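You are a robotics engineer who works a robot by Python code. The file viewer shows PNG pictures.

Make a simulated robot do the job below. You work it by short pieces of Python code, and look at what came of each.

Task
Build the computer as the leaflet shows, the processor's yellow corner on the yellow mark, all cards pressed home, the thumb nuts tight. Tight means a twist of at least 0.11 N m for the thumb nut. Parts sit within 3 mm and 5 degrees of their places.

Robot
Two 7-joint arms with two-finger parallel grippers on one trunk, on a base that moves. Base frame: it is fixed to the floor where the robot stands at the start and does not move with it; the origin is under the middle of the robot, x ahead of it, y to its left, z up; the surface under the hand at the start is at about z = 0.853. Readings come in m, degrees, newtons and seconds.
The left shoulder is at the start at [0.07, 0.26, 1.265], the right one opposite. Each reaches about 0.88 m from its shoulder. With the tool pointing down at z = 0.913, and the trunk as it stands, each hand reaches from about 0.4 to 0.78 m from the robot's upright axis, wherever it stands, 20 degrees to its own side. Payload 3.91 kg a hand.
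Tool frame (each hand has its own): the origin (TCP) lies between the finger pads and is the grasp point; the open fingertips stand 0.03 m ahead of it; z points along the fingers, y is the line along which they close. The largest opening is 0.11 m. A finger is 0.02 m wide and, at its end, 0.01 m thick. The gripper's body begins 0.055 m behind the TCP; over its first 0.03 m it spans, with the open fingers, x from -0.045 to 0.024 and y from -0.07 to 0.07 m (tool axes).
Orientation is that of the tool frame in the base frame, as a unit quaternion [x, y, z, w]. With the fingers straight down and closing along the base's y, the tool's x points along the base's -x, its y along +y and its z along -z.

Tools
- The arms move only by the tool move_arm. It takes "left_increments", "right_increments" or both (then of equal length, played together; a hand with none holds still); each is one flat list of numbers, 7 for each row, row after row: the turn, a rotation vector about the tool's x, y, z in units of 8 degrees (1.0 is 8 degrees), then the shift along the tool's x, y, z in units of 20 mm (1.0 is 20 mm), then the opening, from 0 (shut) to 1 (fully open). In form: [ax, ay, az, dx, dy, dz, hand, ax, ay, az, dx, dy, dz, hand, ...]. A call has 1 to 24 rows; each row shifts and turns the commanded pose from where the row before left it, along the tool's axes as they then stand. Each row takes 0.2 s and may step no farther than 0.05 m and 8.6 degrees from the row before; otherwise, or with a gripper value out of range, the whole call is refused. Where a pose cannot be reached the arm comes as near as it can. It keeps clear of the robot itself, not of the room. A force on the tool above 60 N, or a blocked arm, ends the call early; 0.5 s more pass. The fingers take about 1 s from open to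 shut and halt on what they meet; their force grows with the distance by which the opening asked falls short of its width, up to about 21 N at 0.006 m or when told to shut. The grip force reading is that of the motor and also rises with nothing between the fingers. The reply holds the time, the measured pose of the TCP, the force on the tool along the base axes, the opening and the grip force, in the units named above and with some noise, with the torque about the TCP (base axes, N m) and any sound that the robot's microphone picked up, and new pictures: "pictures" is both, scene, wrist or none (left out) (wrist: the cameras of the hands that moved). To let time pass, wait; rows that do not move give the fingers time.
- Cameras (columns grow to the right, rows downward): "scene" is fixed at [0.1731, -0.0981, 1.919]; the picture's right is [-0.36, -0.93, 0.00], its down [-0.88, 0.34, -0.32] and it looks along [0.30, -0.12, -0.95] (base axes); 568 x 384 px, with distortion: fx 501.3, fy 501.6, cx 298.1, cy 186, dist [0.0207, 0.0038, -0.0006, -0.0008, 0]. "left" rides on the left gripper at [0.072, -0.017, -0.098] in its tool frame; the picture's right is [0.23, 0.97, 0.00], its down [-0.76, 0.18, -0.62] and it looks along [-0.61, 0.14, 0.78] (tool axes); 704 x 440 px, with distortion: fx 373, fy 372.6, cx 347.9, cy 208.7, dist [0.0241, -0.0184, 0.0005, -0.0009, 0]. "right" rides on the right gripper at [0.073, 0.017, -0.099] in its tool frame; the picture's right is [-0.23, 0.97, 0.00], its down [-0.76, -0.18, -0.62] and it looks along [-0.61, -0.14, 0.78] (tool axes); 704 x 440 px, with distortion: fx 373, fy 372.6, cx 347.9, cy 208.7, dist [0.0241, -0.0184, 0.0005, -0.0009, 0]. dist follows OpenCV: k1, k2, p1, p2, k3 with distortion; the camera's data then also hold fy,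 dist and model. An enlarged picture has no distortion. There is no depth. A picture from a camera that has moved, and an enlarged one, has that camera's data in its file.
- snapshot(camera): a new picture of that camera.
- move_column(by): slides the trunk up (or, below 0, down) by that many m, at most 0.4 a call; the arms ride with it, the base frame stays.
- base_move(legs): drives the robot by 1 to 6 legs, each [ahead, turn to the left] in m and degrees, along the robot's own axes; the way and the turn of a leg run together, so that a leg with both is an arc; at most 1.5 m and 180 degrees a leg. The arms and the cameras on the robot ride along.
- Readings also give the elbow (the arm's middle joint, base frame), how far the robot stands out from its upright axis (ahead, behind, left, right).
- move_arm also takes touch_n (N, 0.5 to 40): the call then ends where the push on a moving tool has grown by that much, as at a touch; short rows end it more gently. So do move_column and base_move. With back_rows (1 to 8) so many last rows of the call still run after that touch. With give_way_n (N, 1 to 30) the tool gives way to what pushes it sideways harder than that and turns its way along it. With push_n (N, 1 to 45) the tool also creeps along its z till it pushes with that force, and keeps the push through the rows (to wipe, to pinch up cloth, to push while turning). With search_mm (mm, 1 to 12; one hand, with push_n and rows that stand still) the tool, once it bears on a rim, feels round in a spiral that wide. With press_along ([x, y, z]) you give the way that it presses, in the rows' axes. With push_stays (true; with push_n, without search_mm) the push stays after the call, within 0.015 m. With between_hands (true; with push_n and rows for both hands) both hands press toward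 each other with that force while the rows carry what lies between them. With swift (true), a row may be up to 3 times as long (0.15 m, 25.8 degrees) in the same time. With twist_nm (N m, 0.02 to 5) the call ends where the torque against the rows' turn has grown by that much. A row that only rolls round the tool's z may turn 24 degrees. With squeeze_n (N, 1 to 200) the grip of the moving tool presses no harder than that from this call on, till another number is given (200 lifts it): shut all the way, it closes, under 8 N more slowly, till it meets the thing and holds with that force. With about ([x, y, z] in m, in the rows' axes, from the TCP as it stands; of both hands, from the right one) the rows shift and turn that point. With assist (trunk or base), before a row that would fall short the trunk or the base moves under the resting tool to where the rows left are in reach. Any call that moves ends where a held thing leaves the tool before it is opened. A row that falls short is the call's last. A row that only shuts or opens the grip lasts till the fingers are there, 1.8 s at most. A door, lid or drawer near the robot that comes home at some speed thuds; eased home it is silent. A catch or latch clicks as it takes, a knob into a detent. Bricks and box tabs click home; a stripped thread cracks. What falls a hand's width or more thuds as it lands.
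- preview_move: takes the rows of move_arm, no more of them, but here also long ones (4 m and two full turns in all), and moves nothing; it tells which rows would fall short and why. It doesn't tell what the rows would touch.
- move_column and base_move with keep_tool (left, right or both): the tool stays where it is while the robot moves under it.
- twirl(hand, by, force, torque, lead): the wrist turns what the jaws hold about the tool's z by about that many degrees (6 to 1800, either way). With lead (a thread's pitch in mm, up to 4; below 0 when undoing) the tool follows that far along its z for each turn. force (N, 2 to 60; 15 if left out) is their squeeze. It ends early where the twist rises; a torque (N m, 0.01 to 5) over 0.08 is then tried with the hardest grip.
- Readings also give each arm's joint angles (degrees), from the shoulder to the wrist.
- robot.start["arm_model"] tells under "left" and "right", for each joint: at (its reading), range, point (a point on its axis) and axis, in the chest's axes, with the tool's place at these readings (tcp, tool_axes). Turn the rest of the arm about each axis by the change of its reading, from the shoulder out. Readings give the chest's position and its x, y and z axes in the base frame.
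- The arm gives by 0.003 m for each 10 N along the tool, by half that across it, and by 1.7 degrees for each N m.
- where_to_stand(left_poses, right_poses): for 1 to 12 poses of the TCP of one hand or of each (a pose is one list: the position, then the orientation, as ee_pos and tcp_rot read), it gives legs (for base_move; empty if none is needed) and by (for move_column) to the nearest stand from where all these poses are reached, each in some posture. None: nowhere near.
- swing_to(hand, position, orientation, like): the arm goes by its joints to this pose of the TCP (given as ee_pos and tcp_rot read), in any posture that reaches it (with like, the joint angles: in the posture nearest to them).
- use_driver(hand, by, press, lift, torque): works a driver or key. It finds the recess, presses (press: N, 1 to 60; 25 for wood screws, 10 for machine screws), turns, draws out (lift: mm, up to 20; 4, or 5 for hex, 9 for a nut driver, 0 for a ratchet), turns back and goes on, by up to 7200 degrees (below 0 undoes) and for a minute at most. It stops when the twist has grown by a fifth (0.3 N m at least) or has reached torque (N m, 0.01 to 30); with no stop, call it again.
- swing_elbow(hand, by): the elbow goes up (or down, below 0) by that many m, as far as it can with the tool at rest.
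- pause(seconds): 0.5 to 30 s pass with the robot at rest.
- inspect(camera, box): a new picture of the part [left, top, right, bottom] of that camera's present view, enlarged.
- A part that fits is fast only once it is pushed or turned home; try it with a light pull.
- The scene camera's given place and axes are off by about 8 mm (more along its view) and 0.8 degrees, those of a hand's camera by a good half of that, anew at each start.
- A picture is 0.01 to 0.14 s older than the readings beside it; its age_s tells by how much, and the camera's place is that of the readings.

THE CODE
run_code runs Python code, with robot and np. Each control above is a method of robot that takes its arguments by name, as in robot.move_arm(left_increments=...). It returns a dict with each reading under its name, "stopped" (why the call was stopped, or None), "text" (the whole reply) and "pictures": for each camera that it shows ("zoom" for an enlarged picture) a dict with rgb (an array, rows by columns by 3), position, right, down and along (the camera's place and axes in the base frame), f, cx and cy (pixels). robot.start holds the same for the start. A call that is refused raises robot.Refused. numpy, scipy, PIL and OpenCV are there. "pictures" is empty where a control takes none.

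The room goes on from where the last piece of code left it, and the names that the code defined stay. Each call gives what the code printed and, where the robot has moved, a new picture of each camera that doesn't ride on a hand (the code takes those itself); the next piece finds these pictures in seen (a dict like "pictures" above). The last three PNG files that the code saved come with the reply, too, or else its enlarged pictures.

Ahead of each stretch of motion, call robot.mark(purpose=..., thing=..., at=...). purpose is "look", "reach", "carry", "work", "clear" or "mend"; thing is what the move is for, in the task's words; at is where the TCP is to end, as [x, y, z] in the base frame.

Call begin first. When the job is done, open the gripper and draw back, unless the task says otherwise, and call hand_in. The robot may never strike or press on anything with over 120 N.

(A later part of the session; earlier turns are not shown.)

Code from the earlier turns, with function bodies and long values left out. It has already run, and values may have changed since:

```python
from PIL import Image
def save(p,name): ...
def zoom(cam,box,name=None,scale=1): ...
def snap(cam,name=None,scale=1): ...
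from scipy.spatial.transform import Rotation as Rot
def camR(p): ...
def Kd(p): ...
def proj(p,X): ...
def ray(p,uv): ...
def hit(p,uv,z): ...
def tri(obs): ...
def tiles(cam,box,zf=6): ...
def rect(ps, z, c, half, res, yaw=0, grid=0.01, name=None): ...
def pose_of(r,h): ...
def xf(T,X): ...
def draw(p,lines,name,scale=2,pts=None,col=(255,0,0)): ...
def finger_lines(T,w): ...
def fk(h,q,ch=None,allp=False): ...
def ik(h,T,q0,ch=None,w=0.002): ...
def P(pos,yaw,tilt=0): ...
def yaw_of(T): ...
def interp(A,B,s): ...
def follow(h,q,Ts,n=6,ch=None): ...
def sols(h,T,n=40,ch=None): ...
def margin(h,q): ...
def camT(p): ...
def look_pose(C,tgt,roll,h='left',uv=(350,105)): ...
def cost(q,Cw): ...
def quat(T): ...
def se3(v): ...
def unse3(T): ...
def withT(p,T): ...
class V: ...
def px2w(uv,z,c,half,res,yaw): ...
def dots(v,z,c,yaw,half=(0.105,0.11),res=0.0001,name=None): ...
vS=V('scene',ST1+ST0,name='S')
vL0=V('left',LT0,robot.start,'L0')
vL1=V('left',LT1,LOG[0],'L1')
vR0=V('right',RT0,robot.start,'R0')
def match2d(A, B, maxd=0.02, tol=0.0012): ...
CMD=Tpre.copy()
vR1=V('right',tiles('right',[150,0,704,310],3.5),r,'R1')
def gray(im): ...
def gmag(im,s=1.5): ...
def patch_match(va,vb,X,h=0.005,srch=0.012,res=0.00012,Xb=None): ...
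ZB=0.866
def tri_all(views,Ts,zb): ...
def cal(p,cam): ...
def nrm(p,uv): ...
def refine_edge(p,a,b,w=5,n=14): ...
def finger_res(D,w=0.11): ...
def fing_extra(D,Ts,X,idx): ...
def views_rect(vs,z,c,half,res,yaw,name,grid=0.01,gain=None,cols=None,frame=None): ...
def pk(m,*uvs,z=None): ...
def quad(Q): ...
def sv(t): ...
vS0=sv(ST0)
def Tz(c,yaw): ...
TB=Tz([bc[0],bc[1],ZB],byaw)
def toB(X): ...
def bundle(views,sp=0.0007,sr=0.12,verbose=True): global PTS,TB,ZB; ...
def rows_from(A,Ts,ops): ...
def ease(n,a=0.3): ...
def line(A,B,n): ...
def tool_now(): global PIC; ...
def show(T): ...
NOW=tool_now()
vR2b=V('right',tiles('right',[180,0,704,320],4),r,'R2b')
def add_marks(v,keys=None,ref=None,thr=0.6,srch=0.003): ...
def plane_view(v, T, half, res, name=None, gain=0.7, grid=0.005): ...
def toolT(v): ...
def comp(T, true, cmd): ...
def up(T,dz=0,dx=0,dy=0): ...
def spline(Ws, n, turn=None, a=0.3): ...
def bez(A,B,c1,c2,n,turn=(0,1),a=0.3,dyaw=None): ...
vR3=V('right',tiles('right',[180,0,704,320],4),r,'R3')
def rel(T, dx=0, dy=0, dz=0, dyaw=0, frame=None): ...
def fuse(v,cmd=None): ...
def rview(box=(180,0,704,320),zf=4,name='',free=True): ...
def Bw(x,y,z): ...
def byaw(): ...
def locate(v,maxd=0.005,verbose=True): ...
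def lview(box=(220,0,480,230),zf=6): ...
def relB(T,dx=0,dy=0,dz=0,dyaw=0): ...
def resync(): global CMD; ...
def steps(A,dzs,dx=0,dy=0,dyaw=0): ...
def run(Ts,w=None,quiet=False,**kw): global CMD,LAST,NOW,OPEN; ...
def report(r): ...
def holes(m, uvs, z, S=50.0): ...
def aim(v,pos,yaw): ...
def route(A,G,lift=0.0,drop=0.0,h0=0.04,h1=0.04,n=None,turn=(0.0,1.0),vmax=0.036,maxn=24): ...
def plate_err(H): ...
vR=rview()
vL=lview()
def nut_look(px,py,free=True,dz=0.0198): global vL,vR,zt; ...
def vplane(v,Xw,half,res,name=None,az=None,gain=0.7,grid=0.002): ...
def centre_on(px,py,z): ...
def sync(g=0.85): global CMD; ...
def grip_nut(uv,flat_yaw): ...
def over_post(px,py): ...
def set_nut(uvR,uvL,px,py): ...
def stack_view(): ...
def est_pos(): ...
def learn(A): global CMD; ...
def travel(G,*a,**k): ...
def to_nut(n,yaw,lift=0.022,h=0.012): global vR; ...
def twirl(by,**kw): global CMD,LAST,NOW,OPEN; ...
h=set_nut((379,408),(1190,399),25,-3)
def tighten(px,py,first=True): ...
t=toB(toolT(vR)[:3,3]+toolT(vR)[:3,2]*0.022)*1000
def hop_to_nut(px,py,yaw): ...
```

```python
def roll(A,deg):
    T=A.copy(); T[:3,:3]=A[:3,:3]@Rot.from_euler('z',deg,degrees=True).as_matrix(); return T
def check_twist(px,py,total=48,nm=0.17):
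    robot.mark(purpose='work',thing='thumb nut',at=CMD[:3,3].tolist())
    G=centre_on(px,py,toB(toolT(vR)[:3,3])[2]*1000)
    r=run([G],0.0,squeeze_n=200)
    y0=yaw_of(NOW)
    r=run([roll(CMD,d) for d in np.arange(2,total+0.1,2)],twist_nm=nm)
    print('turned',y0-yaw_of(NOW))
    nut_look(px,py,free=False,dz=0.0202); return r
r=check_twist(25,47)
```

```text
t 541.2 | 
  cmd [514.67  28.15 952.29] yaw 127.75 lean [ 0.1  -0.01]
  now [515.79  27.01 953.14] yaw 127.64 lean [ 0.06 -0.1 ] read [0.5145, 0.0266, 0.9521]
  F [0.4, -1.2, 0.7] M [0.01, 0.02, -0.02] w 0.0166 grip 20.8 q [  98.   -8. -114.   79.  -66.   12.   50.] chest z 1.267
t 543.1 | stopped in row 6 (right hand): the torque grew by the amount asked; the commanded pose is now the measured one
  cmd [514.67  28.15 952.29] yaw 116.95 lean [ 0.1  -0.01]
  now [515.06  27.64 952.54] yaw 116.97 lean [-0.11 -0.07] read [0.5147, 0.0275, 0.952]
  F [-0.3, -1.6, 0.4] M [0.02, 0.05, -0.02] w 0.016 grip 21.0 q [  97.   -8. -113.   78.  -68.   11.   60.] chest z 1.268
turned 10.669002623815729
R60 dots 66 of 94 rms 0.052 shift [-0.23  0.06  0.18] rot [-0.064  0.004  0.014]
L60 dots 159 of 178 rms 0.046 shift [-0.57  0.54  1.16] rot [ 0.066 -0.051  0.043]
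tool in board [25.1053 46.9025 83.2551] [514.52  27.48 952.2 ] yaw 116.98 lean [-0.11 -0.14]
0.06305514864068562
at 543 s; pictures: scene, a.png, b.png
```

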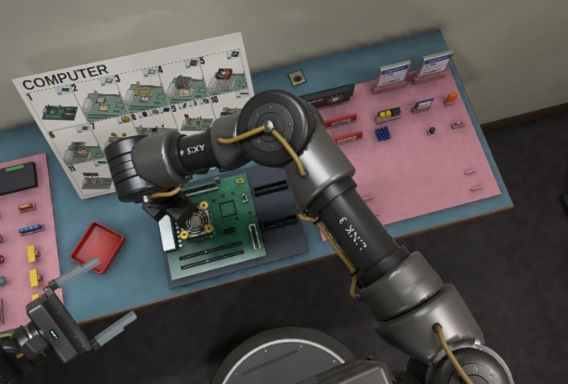

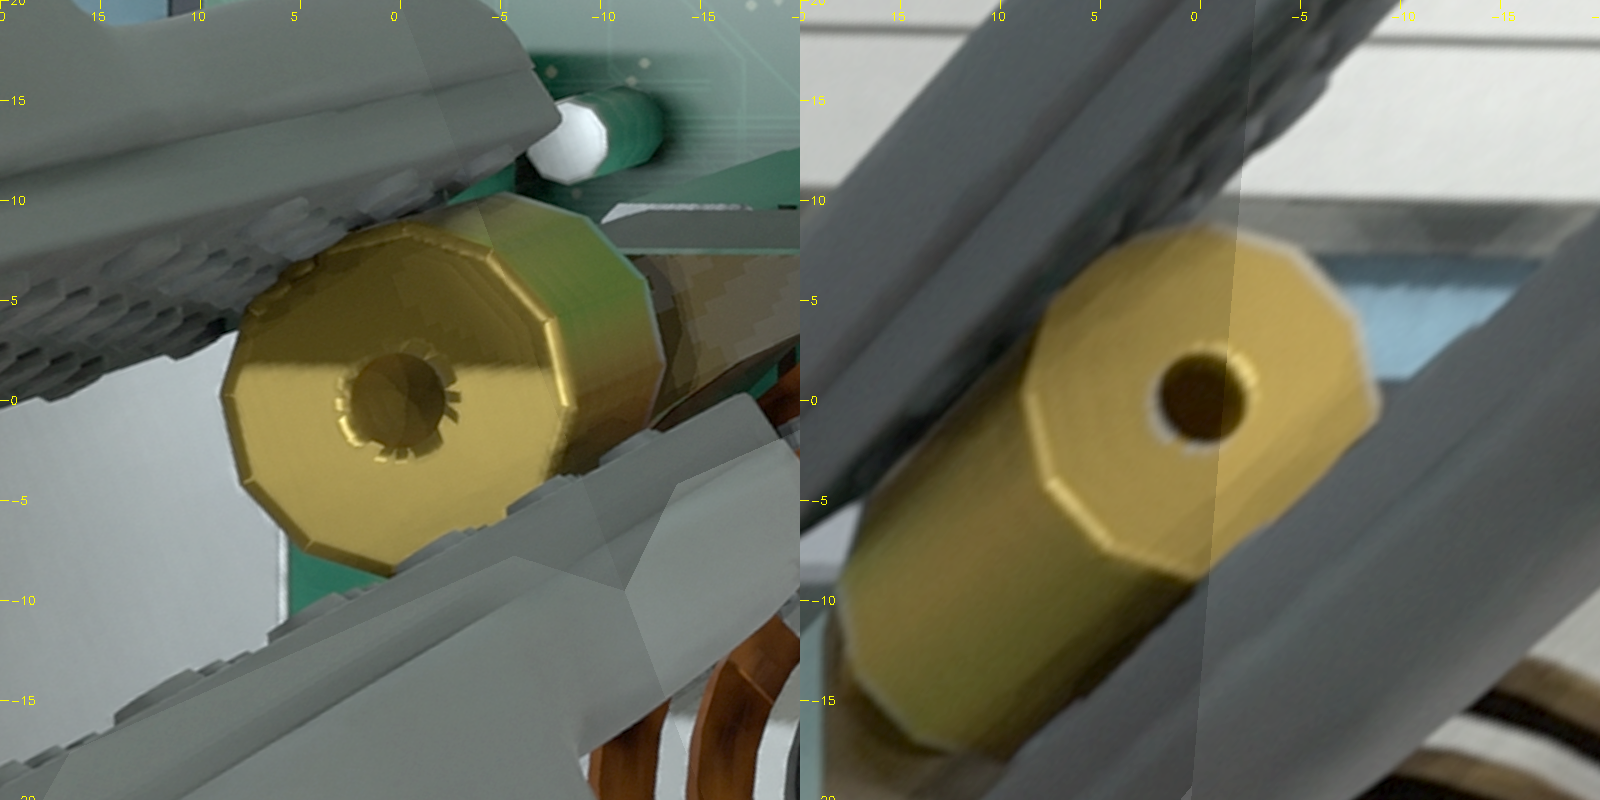

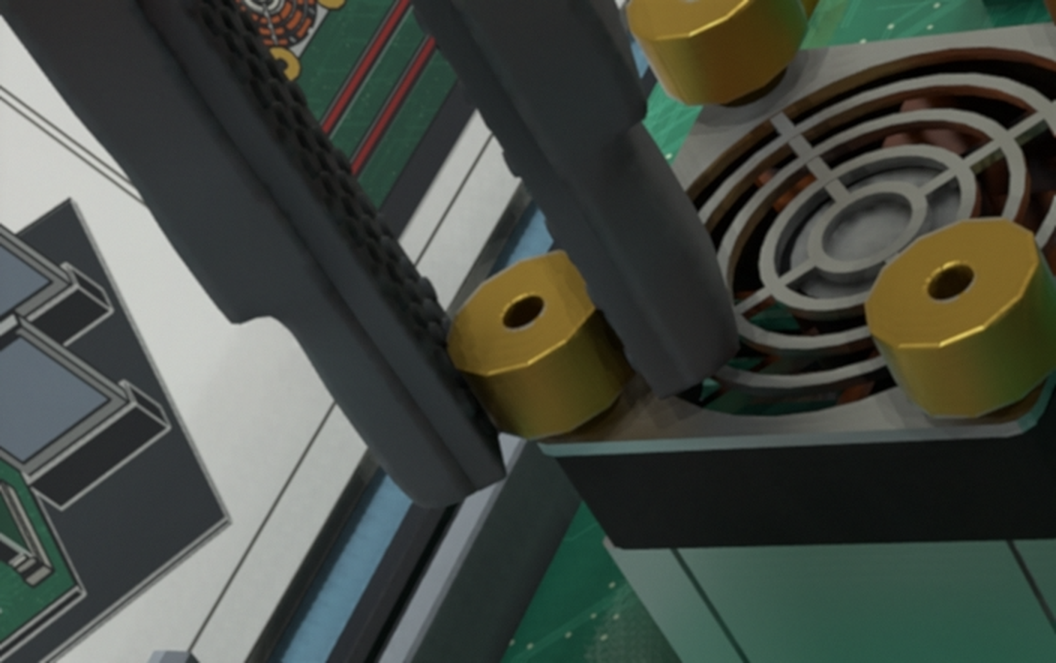

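```python
sync(0.5)
r=run([CMD.copy()],0.027,quiet=True)
hop_to_nut(-25,47,110.0)
Image.open('a.png').save('c.png')
r=check_twist(-25,47)
```

```text
t 546.0 | 
  cmd [465.03  33.53 952.15] yaw 109.98 lean [0.11 0.1 ]
  now [466.01  32.02 953.97] yaw 110.18 lean [ 0.02 -0.1 ] read [0.4641, 0.032, 0.9526]
  F [0.3, -0.1, 0.0] M [0.0, 0.0, 0.04] w 0.0272 grip 0.0 q [  95.   -6. -109.   90.  -71.    5.   76.] chest z 1.268
R62 dots 65 of 73 rms 0.042 shift [ 0.18 -0.76 -0.15] rot [ 0.03   0.032 -0.025]
L62 dots 159 of 174 rms 0.05 shift [-0.53  0.59  1.16] rot [ 0.069 -0.049  0.04 ]
tool in board [-24.7364  45.4198  83.5493] [464.85  31.88 952.5 ] yaw 110.15 lean [-0.01 -0.06]
0.06334933994904668
t 546.7 | 
  cmd [464.96  35.15 952.15] yaw 109.98 lean [0.11 0.1 ]
  now [464.81  33.37 953.31] yaw 110.04 lean [-0.08 -0.08] read [0.4632, 0.0333, 0.9521]
  F [0.7, -3.0, 0.4] M [-0.05, 0.0, 0.0] w 0.0164 grip 21.0 q [  95.   -7. -109.   89.  -71.    6.   76.] chest z 1.268
t 548.5 | stopped in row 6 (right hand): the torque grew by the amount asked; the commanded pose is now the measured one
  cmd [464.96  35.15 952.15] yaw 100.68 lean [0.11 0.1 ]
  now [464.55  35.92 953.24] yaw 100.67 lean [-0.19 -0.04] read [0.4648, 0.0358, 0.9515]
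  F [-1.2, -1.5, 0.9] M [0.02, -0.04, -0.07] w 0.016 grip 20.5 q [  96.   -7. -110.   89.  -69.    6.   86.] chest z 1.2717
turned 9.368530147627666
R64 dots 62 of 69 rms 0.034 shift [-0.19 -1.03  0.66] rot [-0.073 -0.049  0.022]
L64 dots 152 of 168 rms 0.047 shift [-0.55  0.57  1.19] rot [ 0.067 -0.05   0.043]
tool in board [-25.3004  48.1589  83.4592] [464.61  34.66 952.41] yaw 100.70 lean [-0.15 -0.11]
0.06325919303198224
at 548 s; pictures: scene, c.png, a.png, b.png
```

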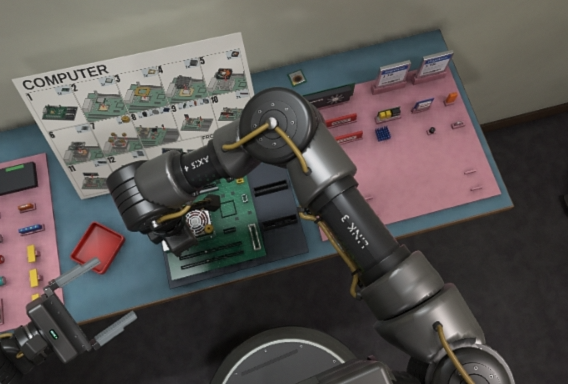

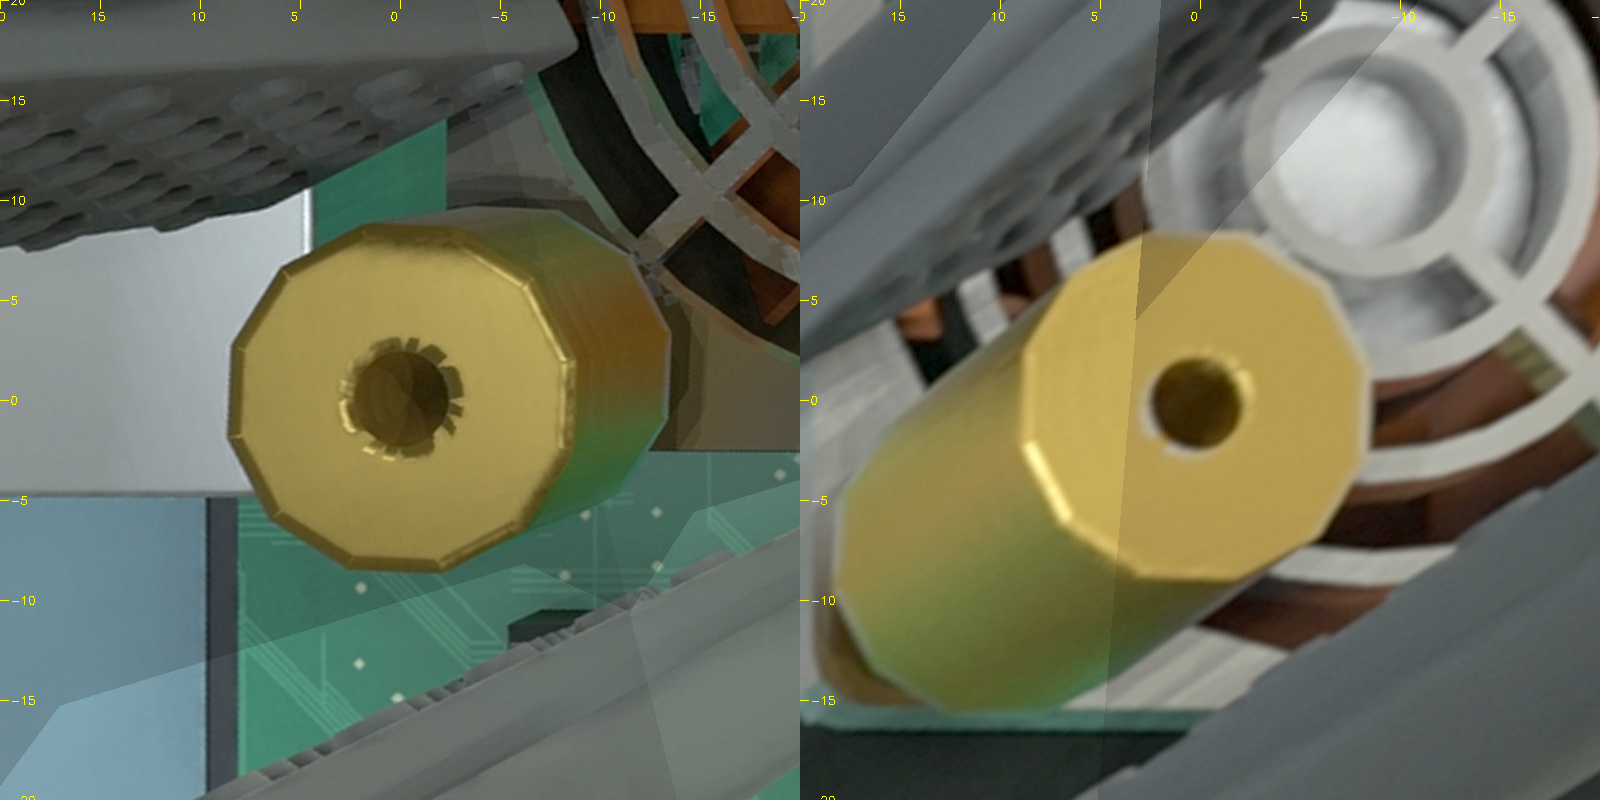

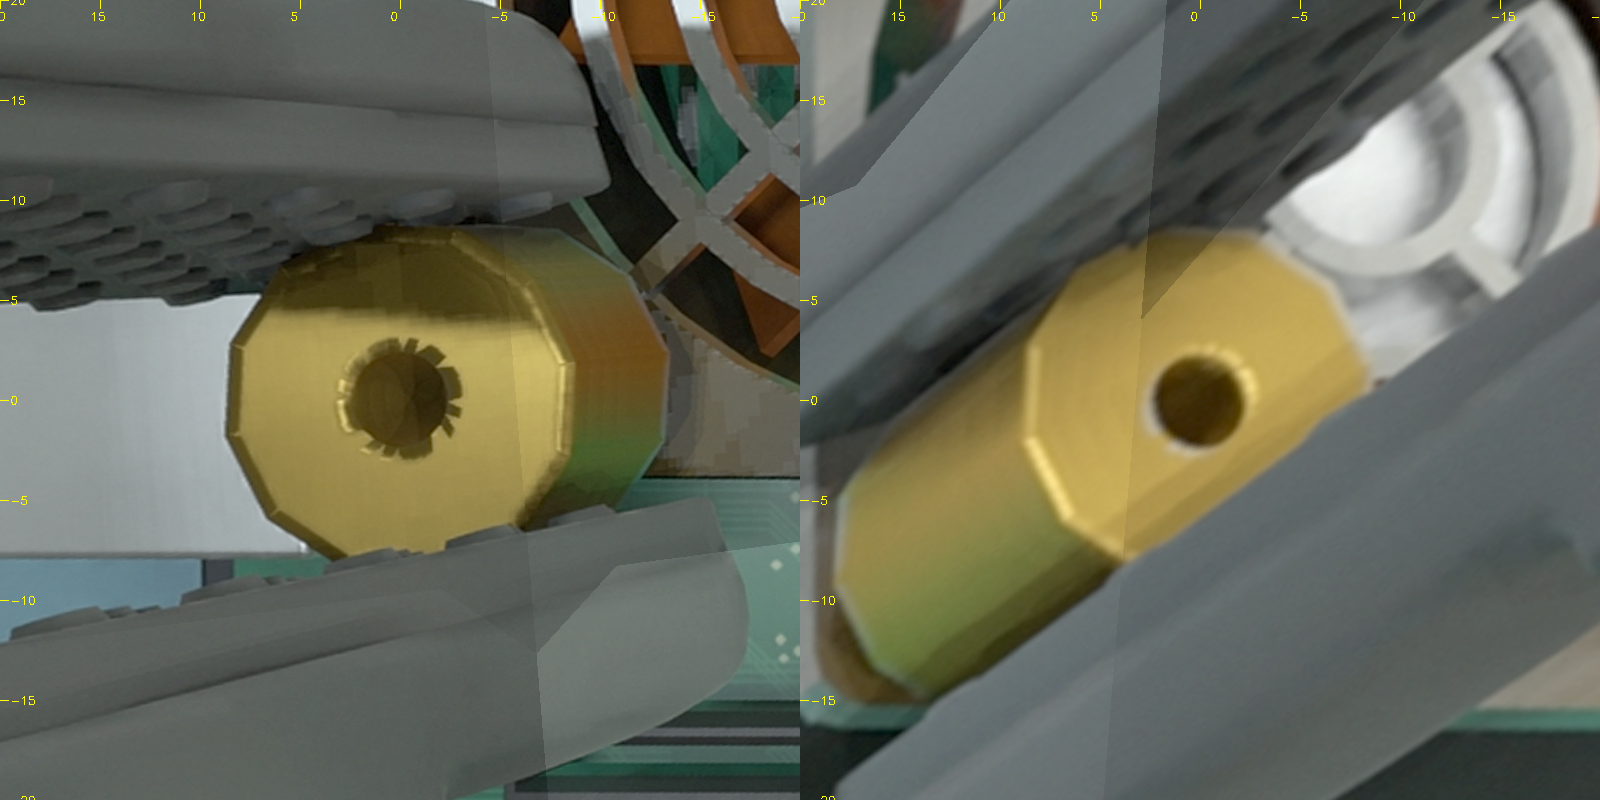

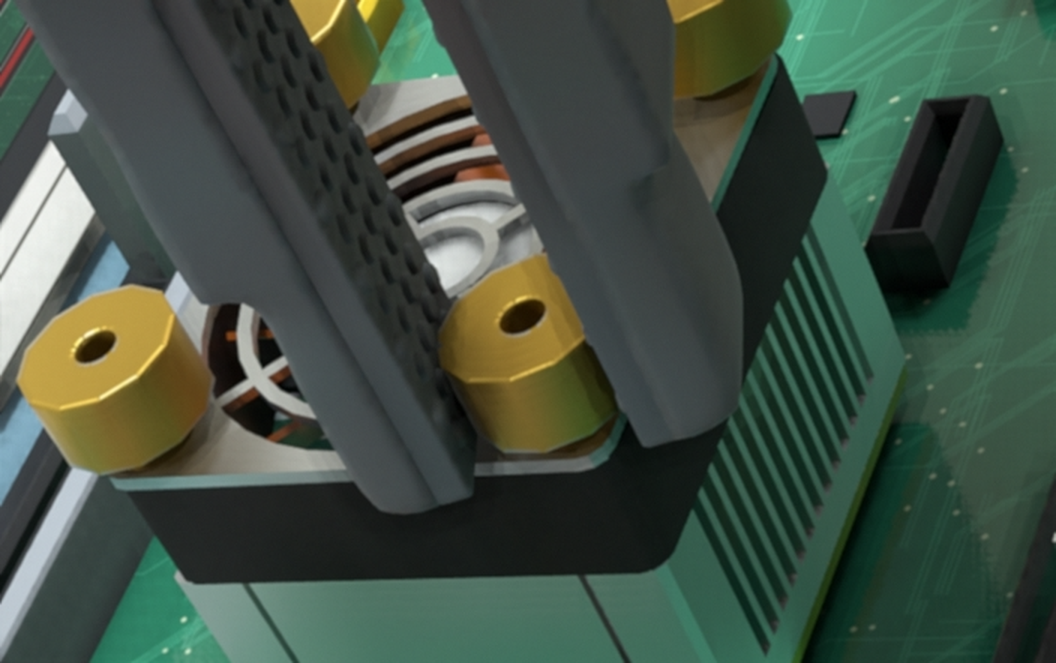

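```python
for v in (vL0,vL1): locate(v)
locate(vS)
vS0.T=vS.T
def bview(vs,x,y,z,half,res,name,gain=0.6,cols=None,grid=0.005): views_rect(vs,ZB+z/1000,Bw(x,y,0),(half[0]/1000,half[1]/1000),res/1000,byaw(),name,grid,gain=gain,cols=cols)
bview([vS,vL0,vL1],77,-84,7,(12,15),0.05,'a.png')
bview([vS,vL0,vL1],-24,-37.5,8,(12,18),0.06,'b.png',gain=0.45)
bview([vS,vL0,vL1],23.5,-44,3,(21,21),0.07,'c.png',gain=0.45)
```

```text
L0 dots 308 of 334 rms 0.035 shift [-0.01  0.02  0.01] rot [-0.001 -0.001 -0.002]
L1 dots 258 of 278 rms 0.042 shift [0.01 0.   0.01] rot [ 0.001  0.002 -0.002]
S dots 312 of 338 rms 0.04 shift [-0.43 -0.16 -0.29] rot [ 0.008 -0.026  0.003]
at 548 s; pictures: a.png, b.png, c.png
```

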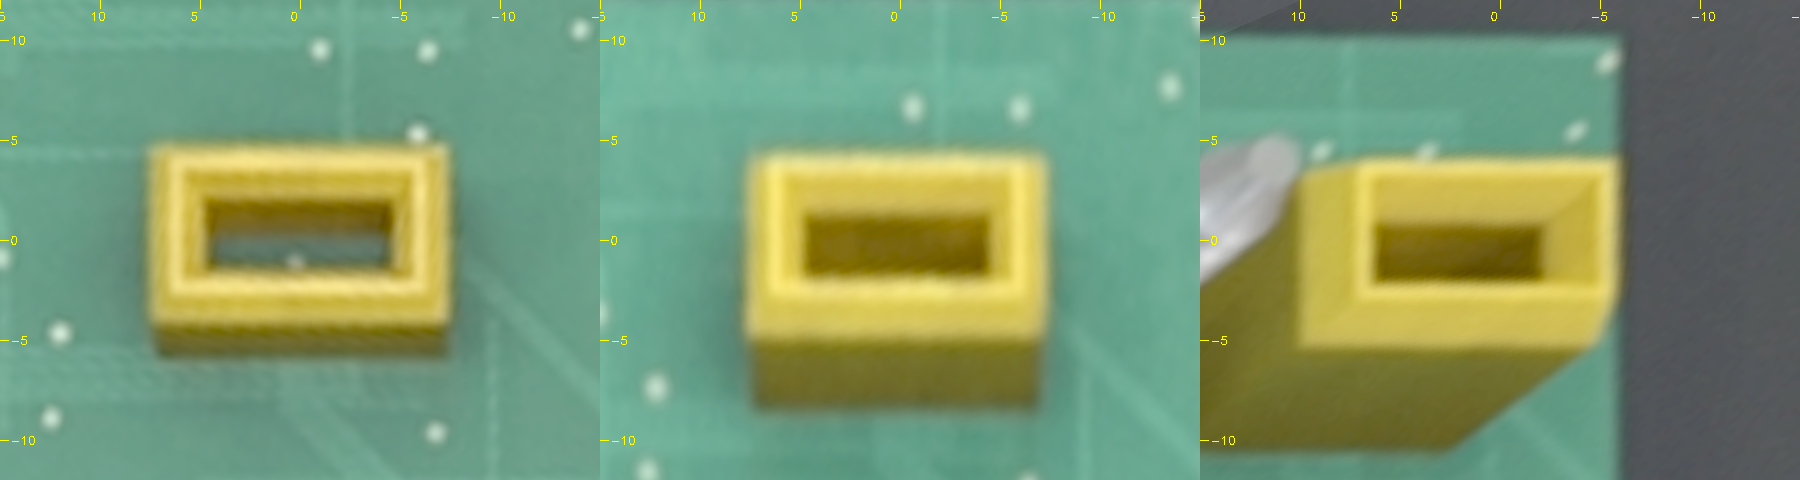

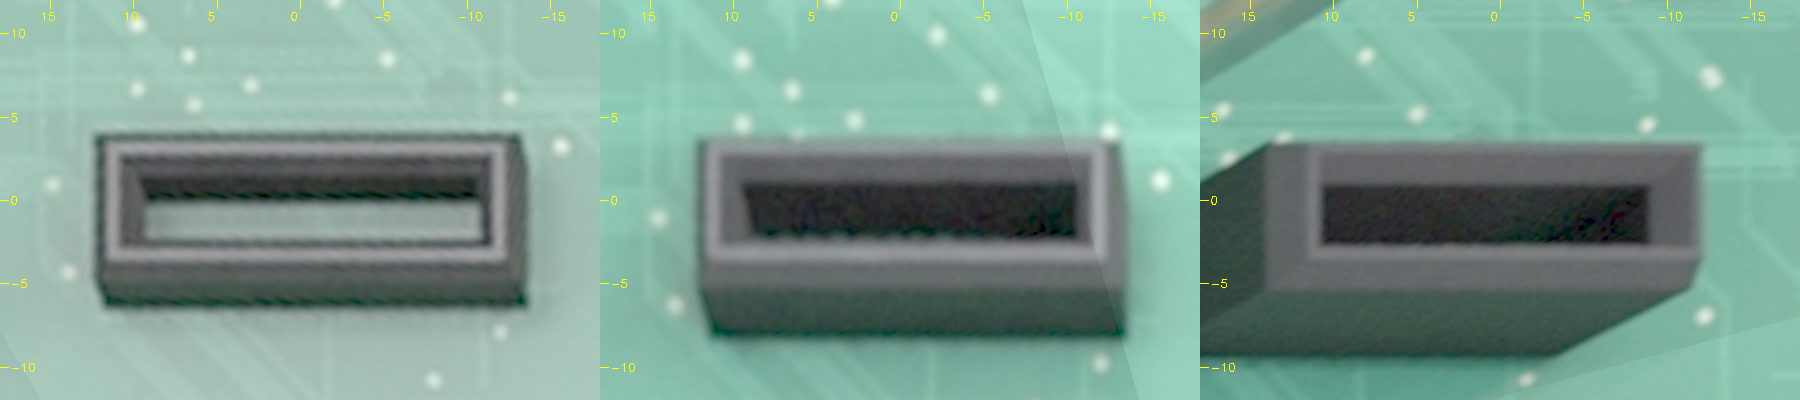

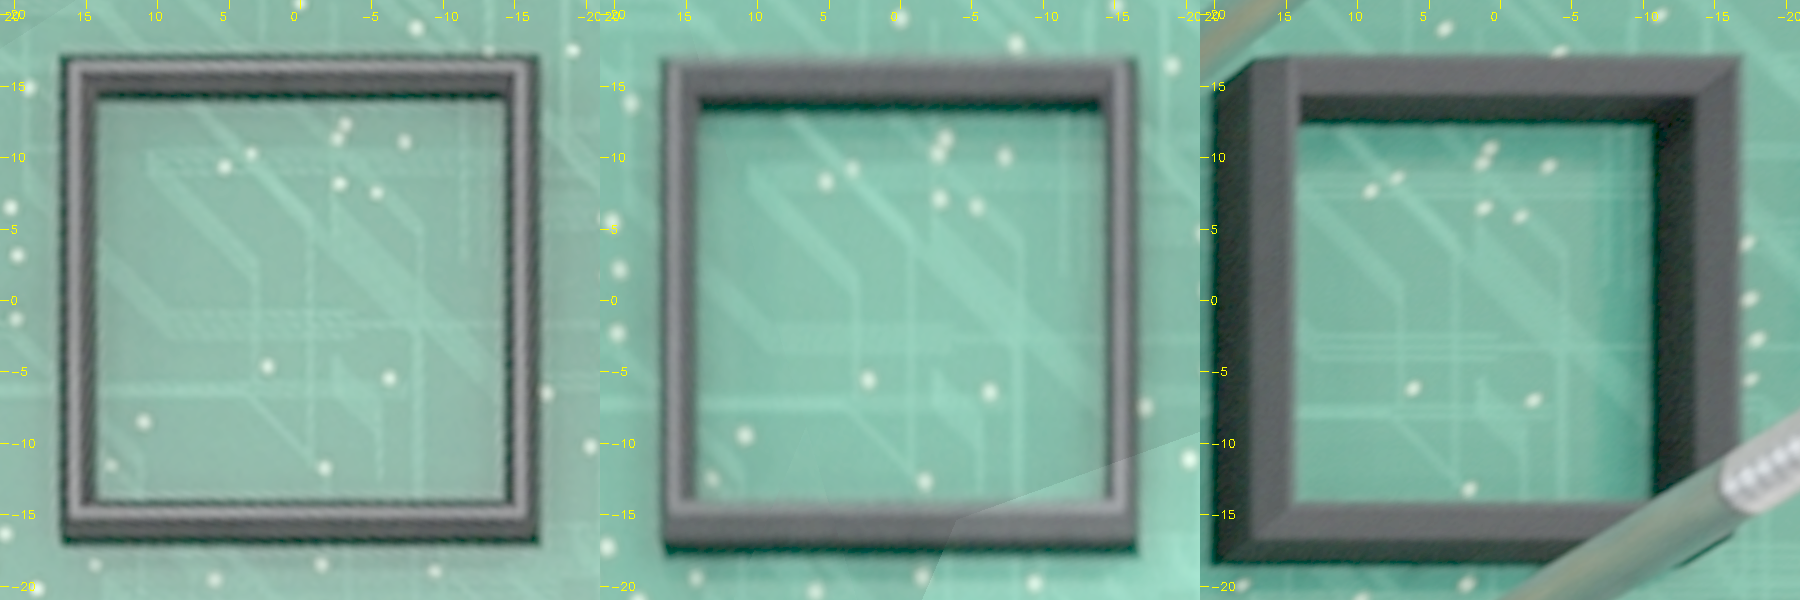

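```python
def pkB(m,*u,**k): return toB(pk(m,*u,**k))*1000
print('buzzer',pkB('a',(298.5,224),(897.5,229),(1486.5,228.5)),'cell',pkB('b',(304.5,201),(905,200),(1504,200)),'chip',pkB('c',(298.5,290),(897,287),(1512,284)))
bz=PTS[('m','bz')]; print(bz)
views_rect([vS0,vR1,vR2b,vR3],bz[2],bz,(0.016,0.014),0.00006,byaw(),'a.png',0.005,gain=0.6)
views_rect([vS0,vR1,vR2b,vR3],0.866,[0.4965,-0.6145],(0.016,0.02),0.00009,byaw(),'b.png',0.005,gain=0.7)
views_rect([vS0,vR0,vR1],0.870,[0.536,-0.4465],(0.024,0.022),0.00008,byaw(),'c.png',0.005,gain=0.6)
```

```text
buzzer [ 77.9575 -83.8912   6.5706] cell [-24.0089 -37.7775   7.9752] chip [ 23.9565 -43.9001   3.7497]
[ 0.5055 -0.5551  0.873 ]
at 548 s; pictures: a.png, b.png, c.png
```

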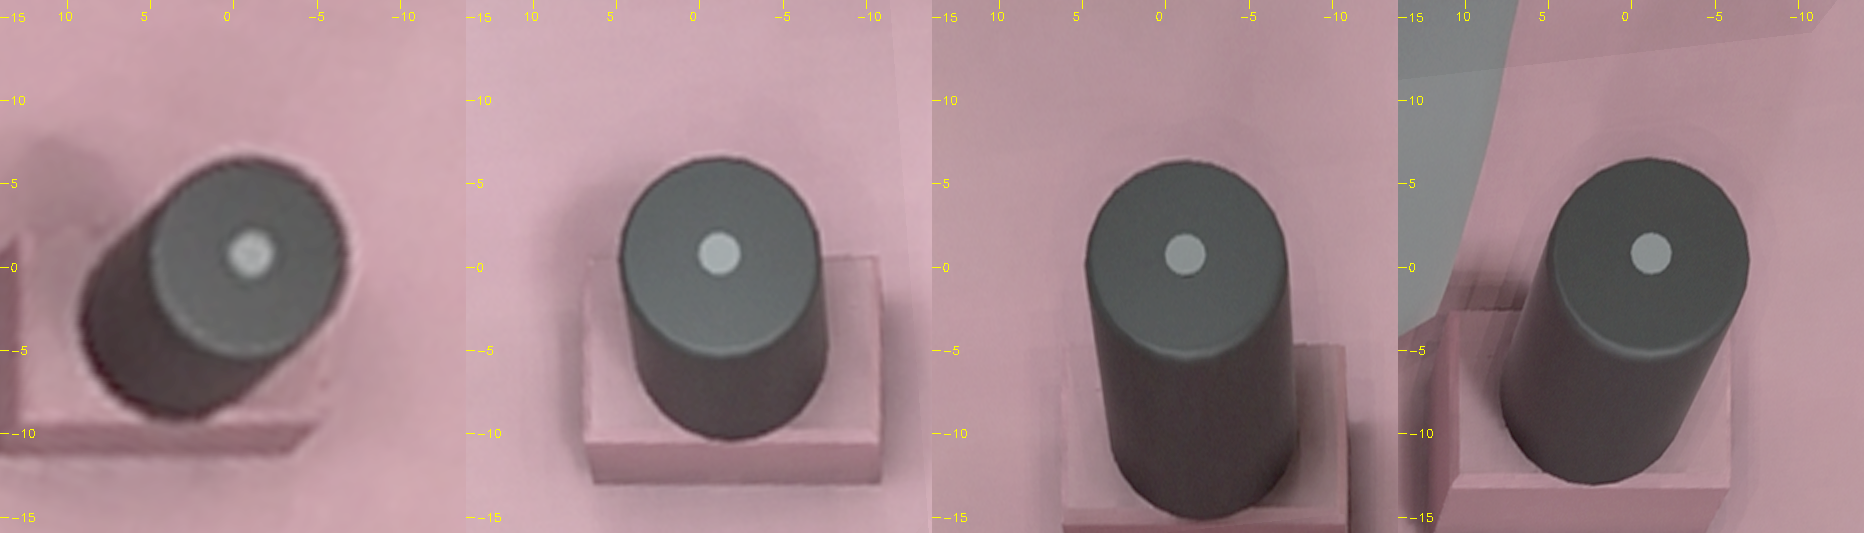

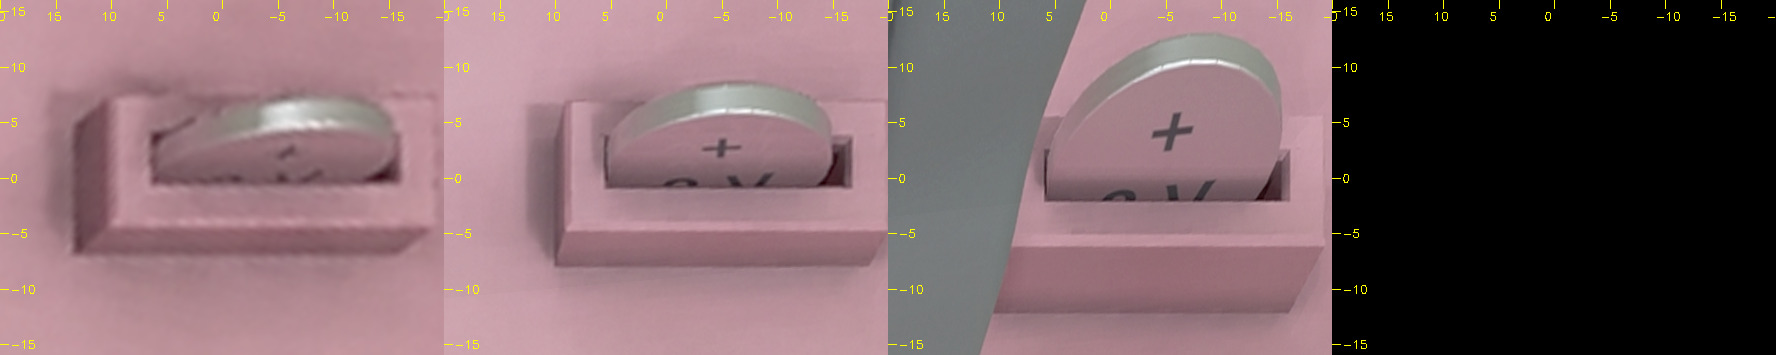

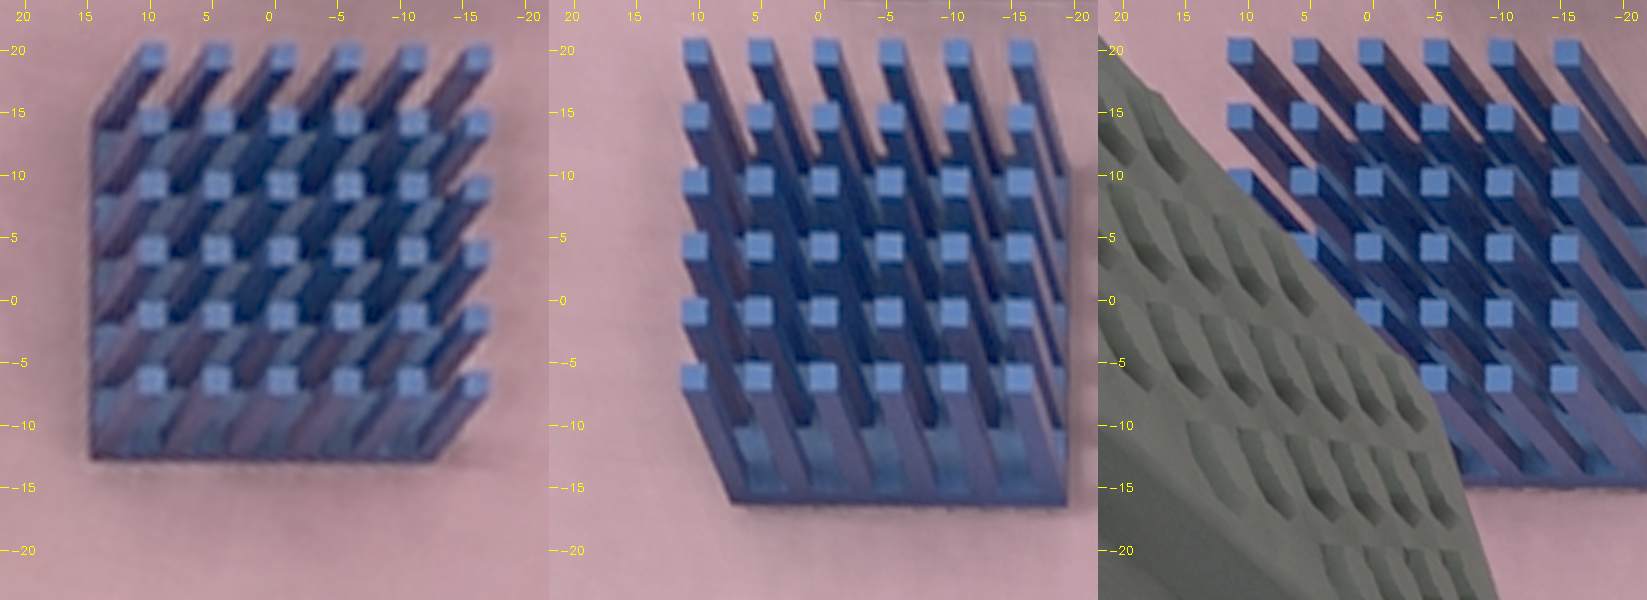

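```python
bzc=pk('a',(251,254),(719,253),(1185,254),(1651,253)); print('buzzer top',bzc,'holder',pk('a',(585,441),(1453,488)),pk('a',(880,441),(1730,488)))
cellp=pk('b',(287,153),(722,148),(1172,132)); print('cell +',cellp,'holder top',pk('b',(110,226),(570,231)),'slot',pk('b',(150,184),(605,187),(1044,201)),pk('b',(400,184),(852,187),(1290,201)))
chipc=(pk('c',(152,56),(695,51),(1239,50))+pk('c',(477,383),(1019,378),(1563,380)))/2; print('chip top',chipc)
sync(0.5)
G=P([bzc[0],bzc[1],bzc[2]+0.030+0.013],byaw()+90)
robot.mark(purpose='clear',thing='thumb nut',at=up(CMD,0.02)[:3,3].tolist())
r=run([CMD.copy()],0.026,quiet=True)
robot.mark(purpose='reach',thing='buzzer',at=[bzc[0],bzc[1],bzc[2]+0.021])
r=travel(G,0.024,lift=0.022,h0=0.04,h1=0.09)
vR=rview((150,0,600,320),4)
views_rect([vR],bzc[2],bzc,(0.02,0.02),0.00005,byaw(),'a.png',0.005,gain=0.6)
snap('right','b.png',1.6)
```

```text
buzzer top [ 0.5062 -0.5563  0.8729] holder [ 0.5014 -0.5466  0.8615] [ 0.4995 -0.565   0.861 ]
cell + [ 0.4971 -0.619   0.8691] holder top [ 0.4948 -0.6062  0.8614] slot [ 0.4977 -0.6095  0.863 ] [ 0.495  -0.6319  0.8631]
chip top [ 0.5417 -0.4501  0.8711]
t 554.3 | 
  cmd [ 506.24 -556.34  915.93] yaw 83.23 lean [ 0. -0.]
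  now [ 510.11 -556.69  918.23] yaw 83.28 lean [-0.3  -0.11] read [0.5095, -0.5561, 0.9179]
  F [0.4, 0.1, 0.0] M [0.0, -0.04, 0.01] w 0.0244 grip 0.2 q [  99.   58. -126.   77.  -64.   11.   27.] chest z 1.2638
at 554 s; pictures: scene, a.png, b.png
```

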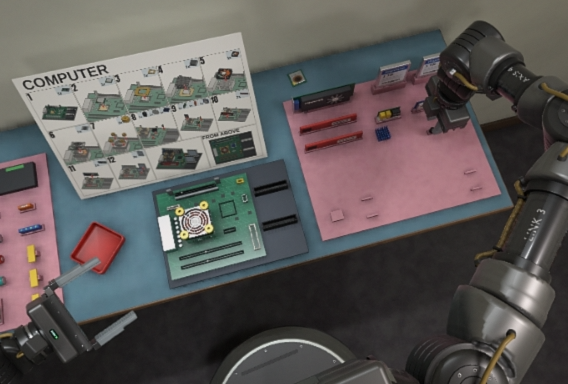

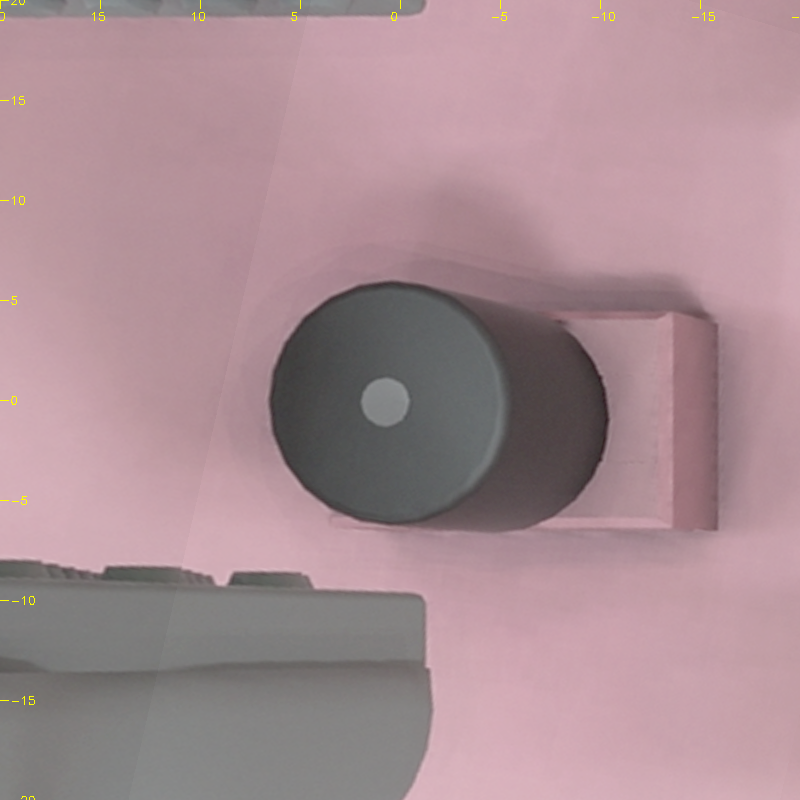

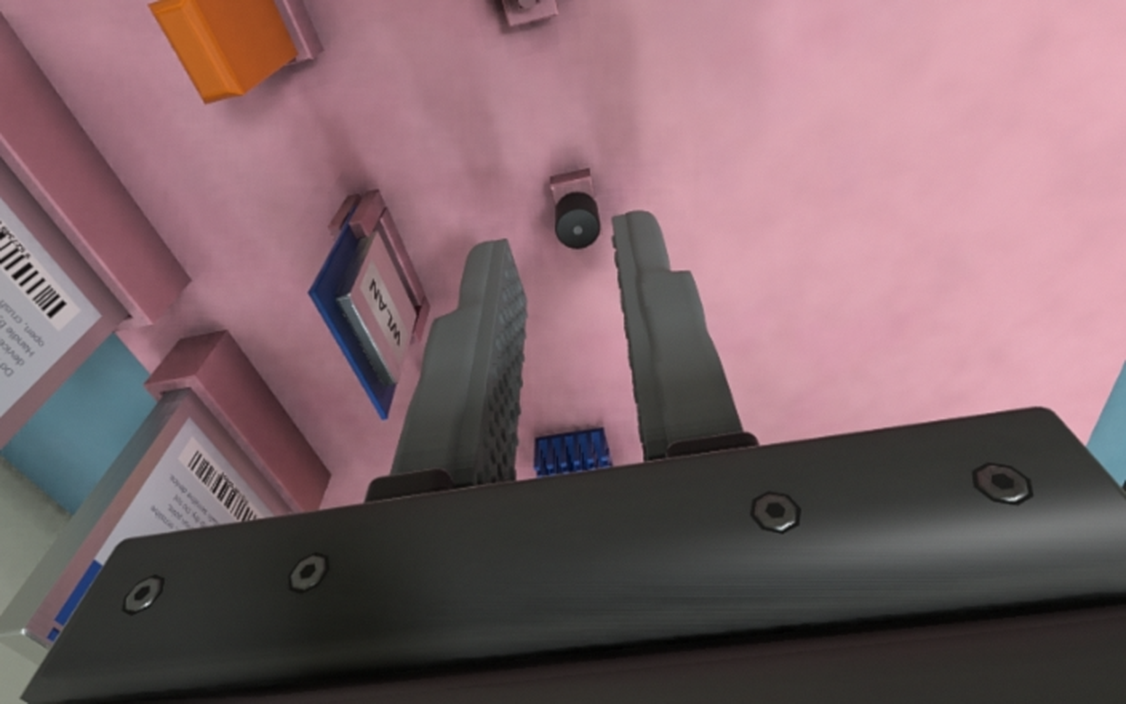

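```python
c_=pk('a',(388,402),z=bzc[2])
G=aim(vR,c_+[0,0,0.030-0.009],byaw()+90)
r=run(line(CMD,G,4)+[G],w=[0.024,0.022,0.020,0.019,0.0],squeeze_n=200)
def look(free=True,box=(120,0,640,320),lbox=(220,0,480,230)):
    global vR,vL
    vR=locate(rview(box,4,free=free)); vL=lview(lbox)
    print('tool in board',(toB(toolT(vR)[:3,3])*1000).round(2), 'yaw to board %.2f'%(yaw_of(toolT(vR))-byaw()), 'lean',np.degrees(TB[:3,:3].T@toolT(vR)[:3,2])[:2].round(2))
    return toB(toolT(vR)[:3,3])*1000
def lzoom(x,y,z,name,hw=59):
    u=proj(withT(snap('left'),vL.T),Bw(x,y,z)); zoom('left',[u[0]-hw,max(0,u[1]-hw*0.625),u[0]+hw,max(0,u[1]-hw*0.625)+hw*1.25],name,1.5)
if 0.009<r['right_gripper_width']<0.013:
    G=P(Bw(78,-84,12+18+21),byaw()+90)
    robot.mark(purpose='carry',thing='buzzer',at=Bw(78,-84,39).tolist())
    r=travel(G,None,lift=0.02,drop=0.01,h0=0.09,h1=0.07)
    t=look(); bview([vR,vL],78,-84,t[2]-21,(16,20),0.05,'a.png'); lzoom(78,-84,15,'b.png')
```

```text
t 555.9 | 
  cmd [ 505.9  -555.75  893.74] yaw 83.46 lean [ 0.23 -0.05]
  now [ 505.9  -555.58  894.53] yaw 83.18 lean [-0.03  0.03] read [0.5054, -0.5572, 0.8936]
  F [1.6, -0.9, 0.2] M [0.01, -0.03, -0.02] w 0.0112 grip 21.0 q [  96.   58. -125.   76.  -61.   10.   27.] chest z 1.2638
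t 560.0 | 
  cmd [ 551.62 -108.74  919.95] yaw 83.23 lean [ 0. -0.]
  now [ 552.34 -109.48  921.78] yaw 83.34 lean [-0.18  0.05] read [0.5513, -0.1093, 0.9214]
  F [-0.6, 0.2, 0.1] M [-0.04, 0.01, -0.01] w 0.0111 grip 21.2 q [  93.   11. -114.   84.  -68.    6.   81.] chest z 1.2637
R68 dots 120 of 138 rms 0.049 shift [ 0.01 -0.25 -0.43] rot [ 0.004 -0.082 -0.023]
L68 dots 165 of 180 rms 0.047 shift [-0.51  0.54  1.14] rot [ 0.068 -0.048  0.038]
tool in board [ 78.17 -84.72  51.85] yaw to board 90.08 lean [-0.11  0.04]
at 560 s; pictures: scene, a.png, b.png
```

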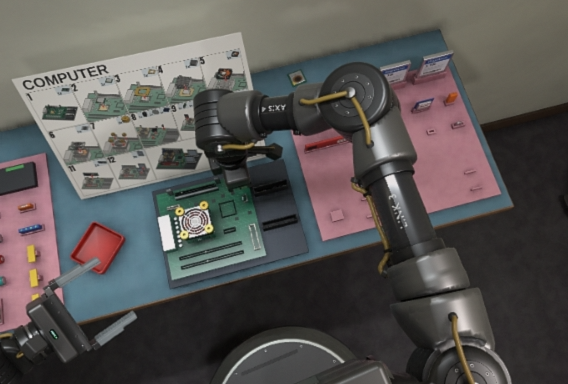

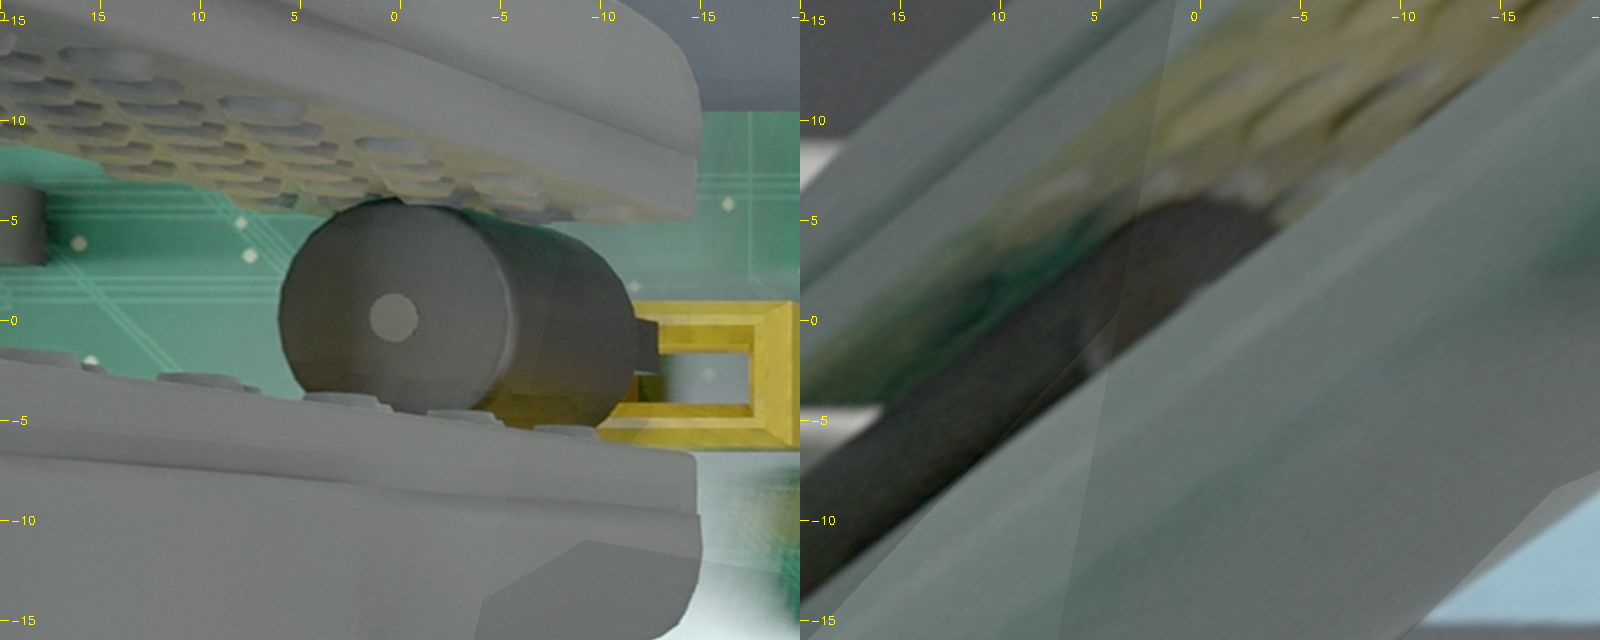

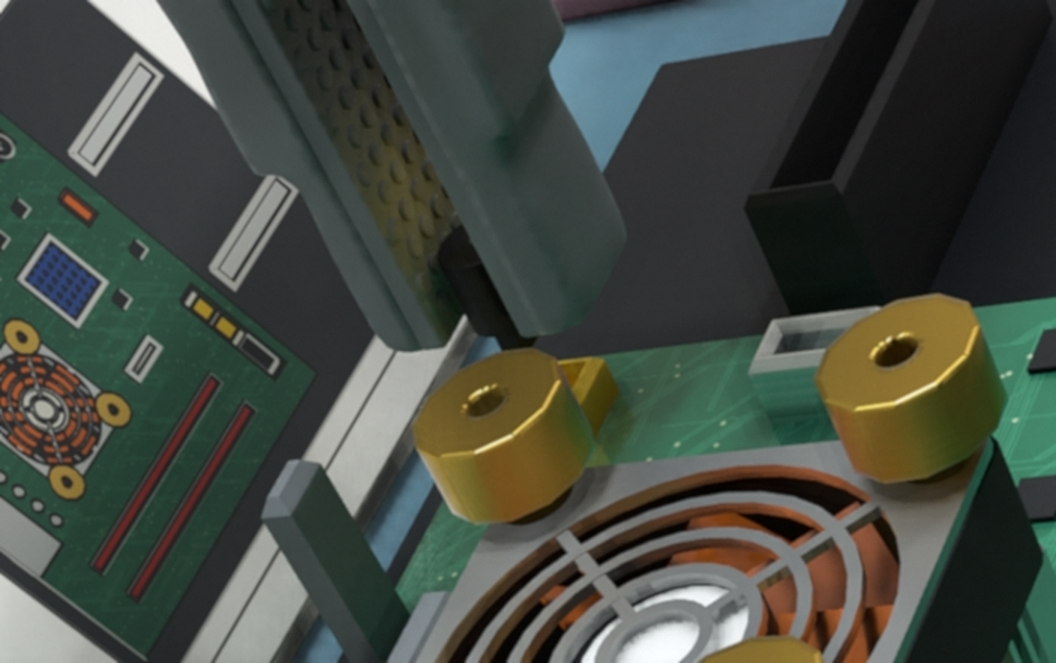

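```python
print(pkB('a',(658,322),z=ZB+0.01285),pkB('a',(658,374),z=ZB+0.01285))
r=run(steps(CMD,[2.5,2.5,1.5,1.5,1.5,1,1,1,0.7,0.7,0.7],-0.15,0.0),touch_n=5)
t=look(False); bview([vR,vL],78,-84,t[2]-21,(16,20),0.05,'a.png')
```

```text
[ 80.1154 -87.2398  12.85  ] [ 77.1277 -87.2398  12.85  ]
t 563.0 | heard: snap | stopped in row 11 (right hand): the force on the tool changed by as much as was asked; the commanded pose now lies on the row's line, as far along as the tool got
  cmd [ 551.42 -109.02  908.26] yaw 83.24 lean [-0.05  0.07]
  now [ 550.83 -108.8   908.59] yaw 83.26 lean [-0.13  0.12] read [0.5529, -0.1098, 0.9082]
  F [0.4, 0.9, 0.2] M [0.04, 0.05, 0.01] w 0.0111 grip 21.0 q [  92.   11. -114.   83.  -67.    5.   80.] chest z 1.2642
R69 dots 106 of 122 rms 0.042 shift [-0.9   0.11 -0.97] rot [0.026 0.012 0.082]
L69 dots 163 of 178 rms 0.045 shift [-0.58  0.49  1.08] rot [ 0.067 -0.053  0.064]
tool in board [ 77.91 -84.68  38.39] yaw to board 90.11 lean [-0.15  0.12]
at 563 s; pictures: scene, a.png
```

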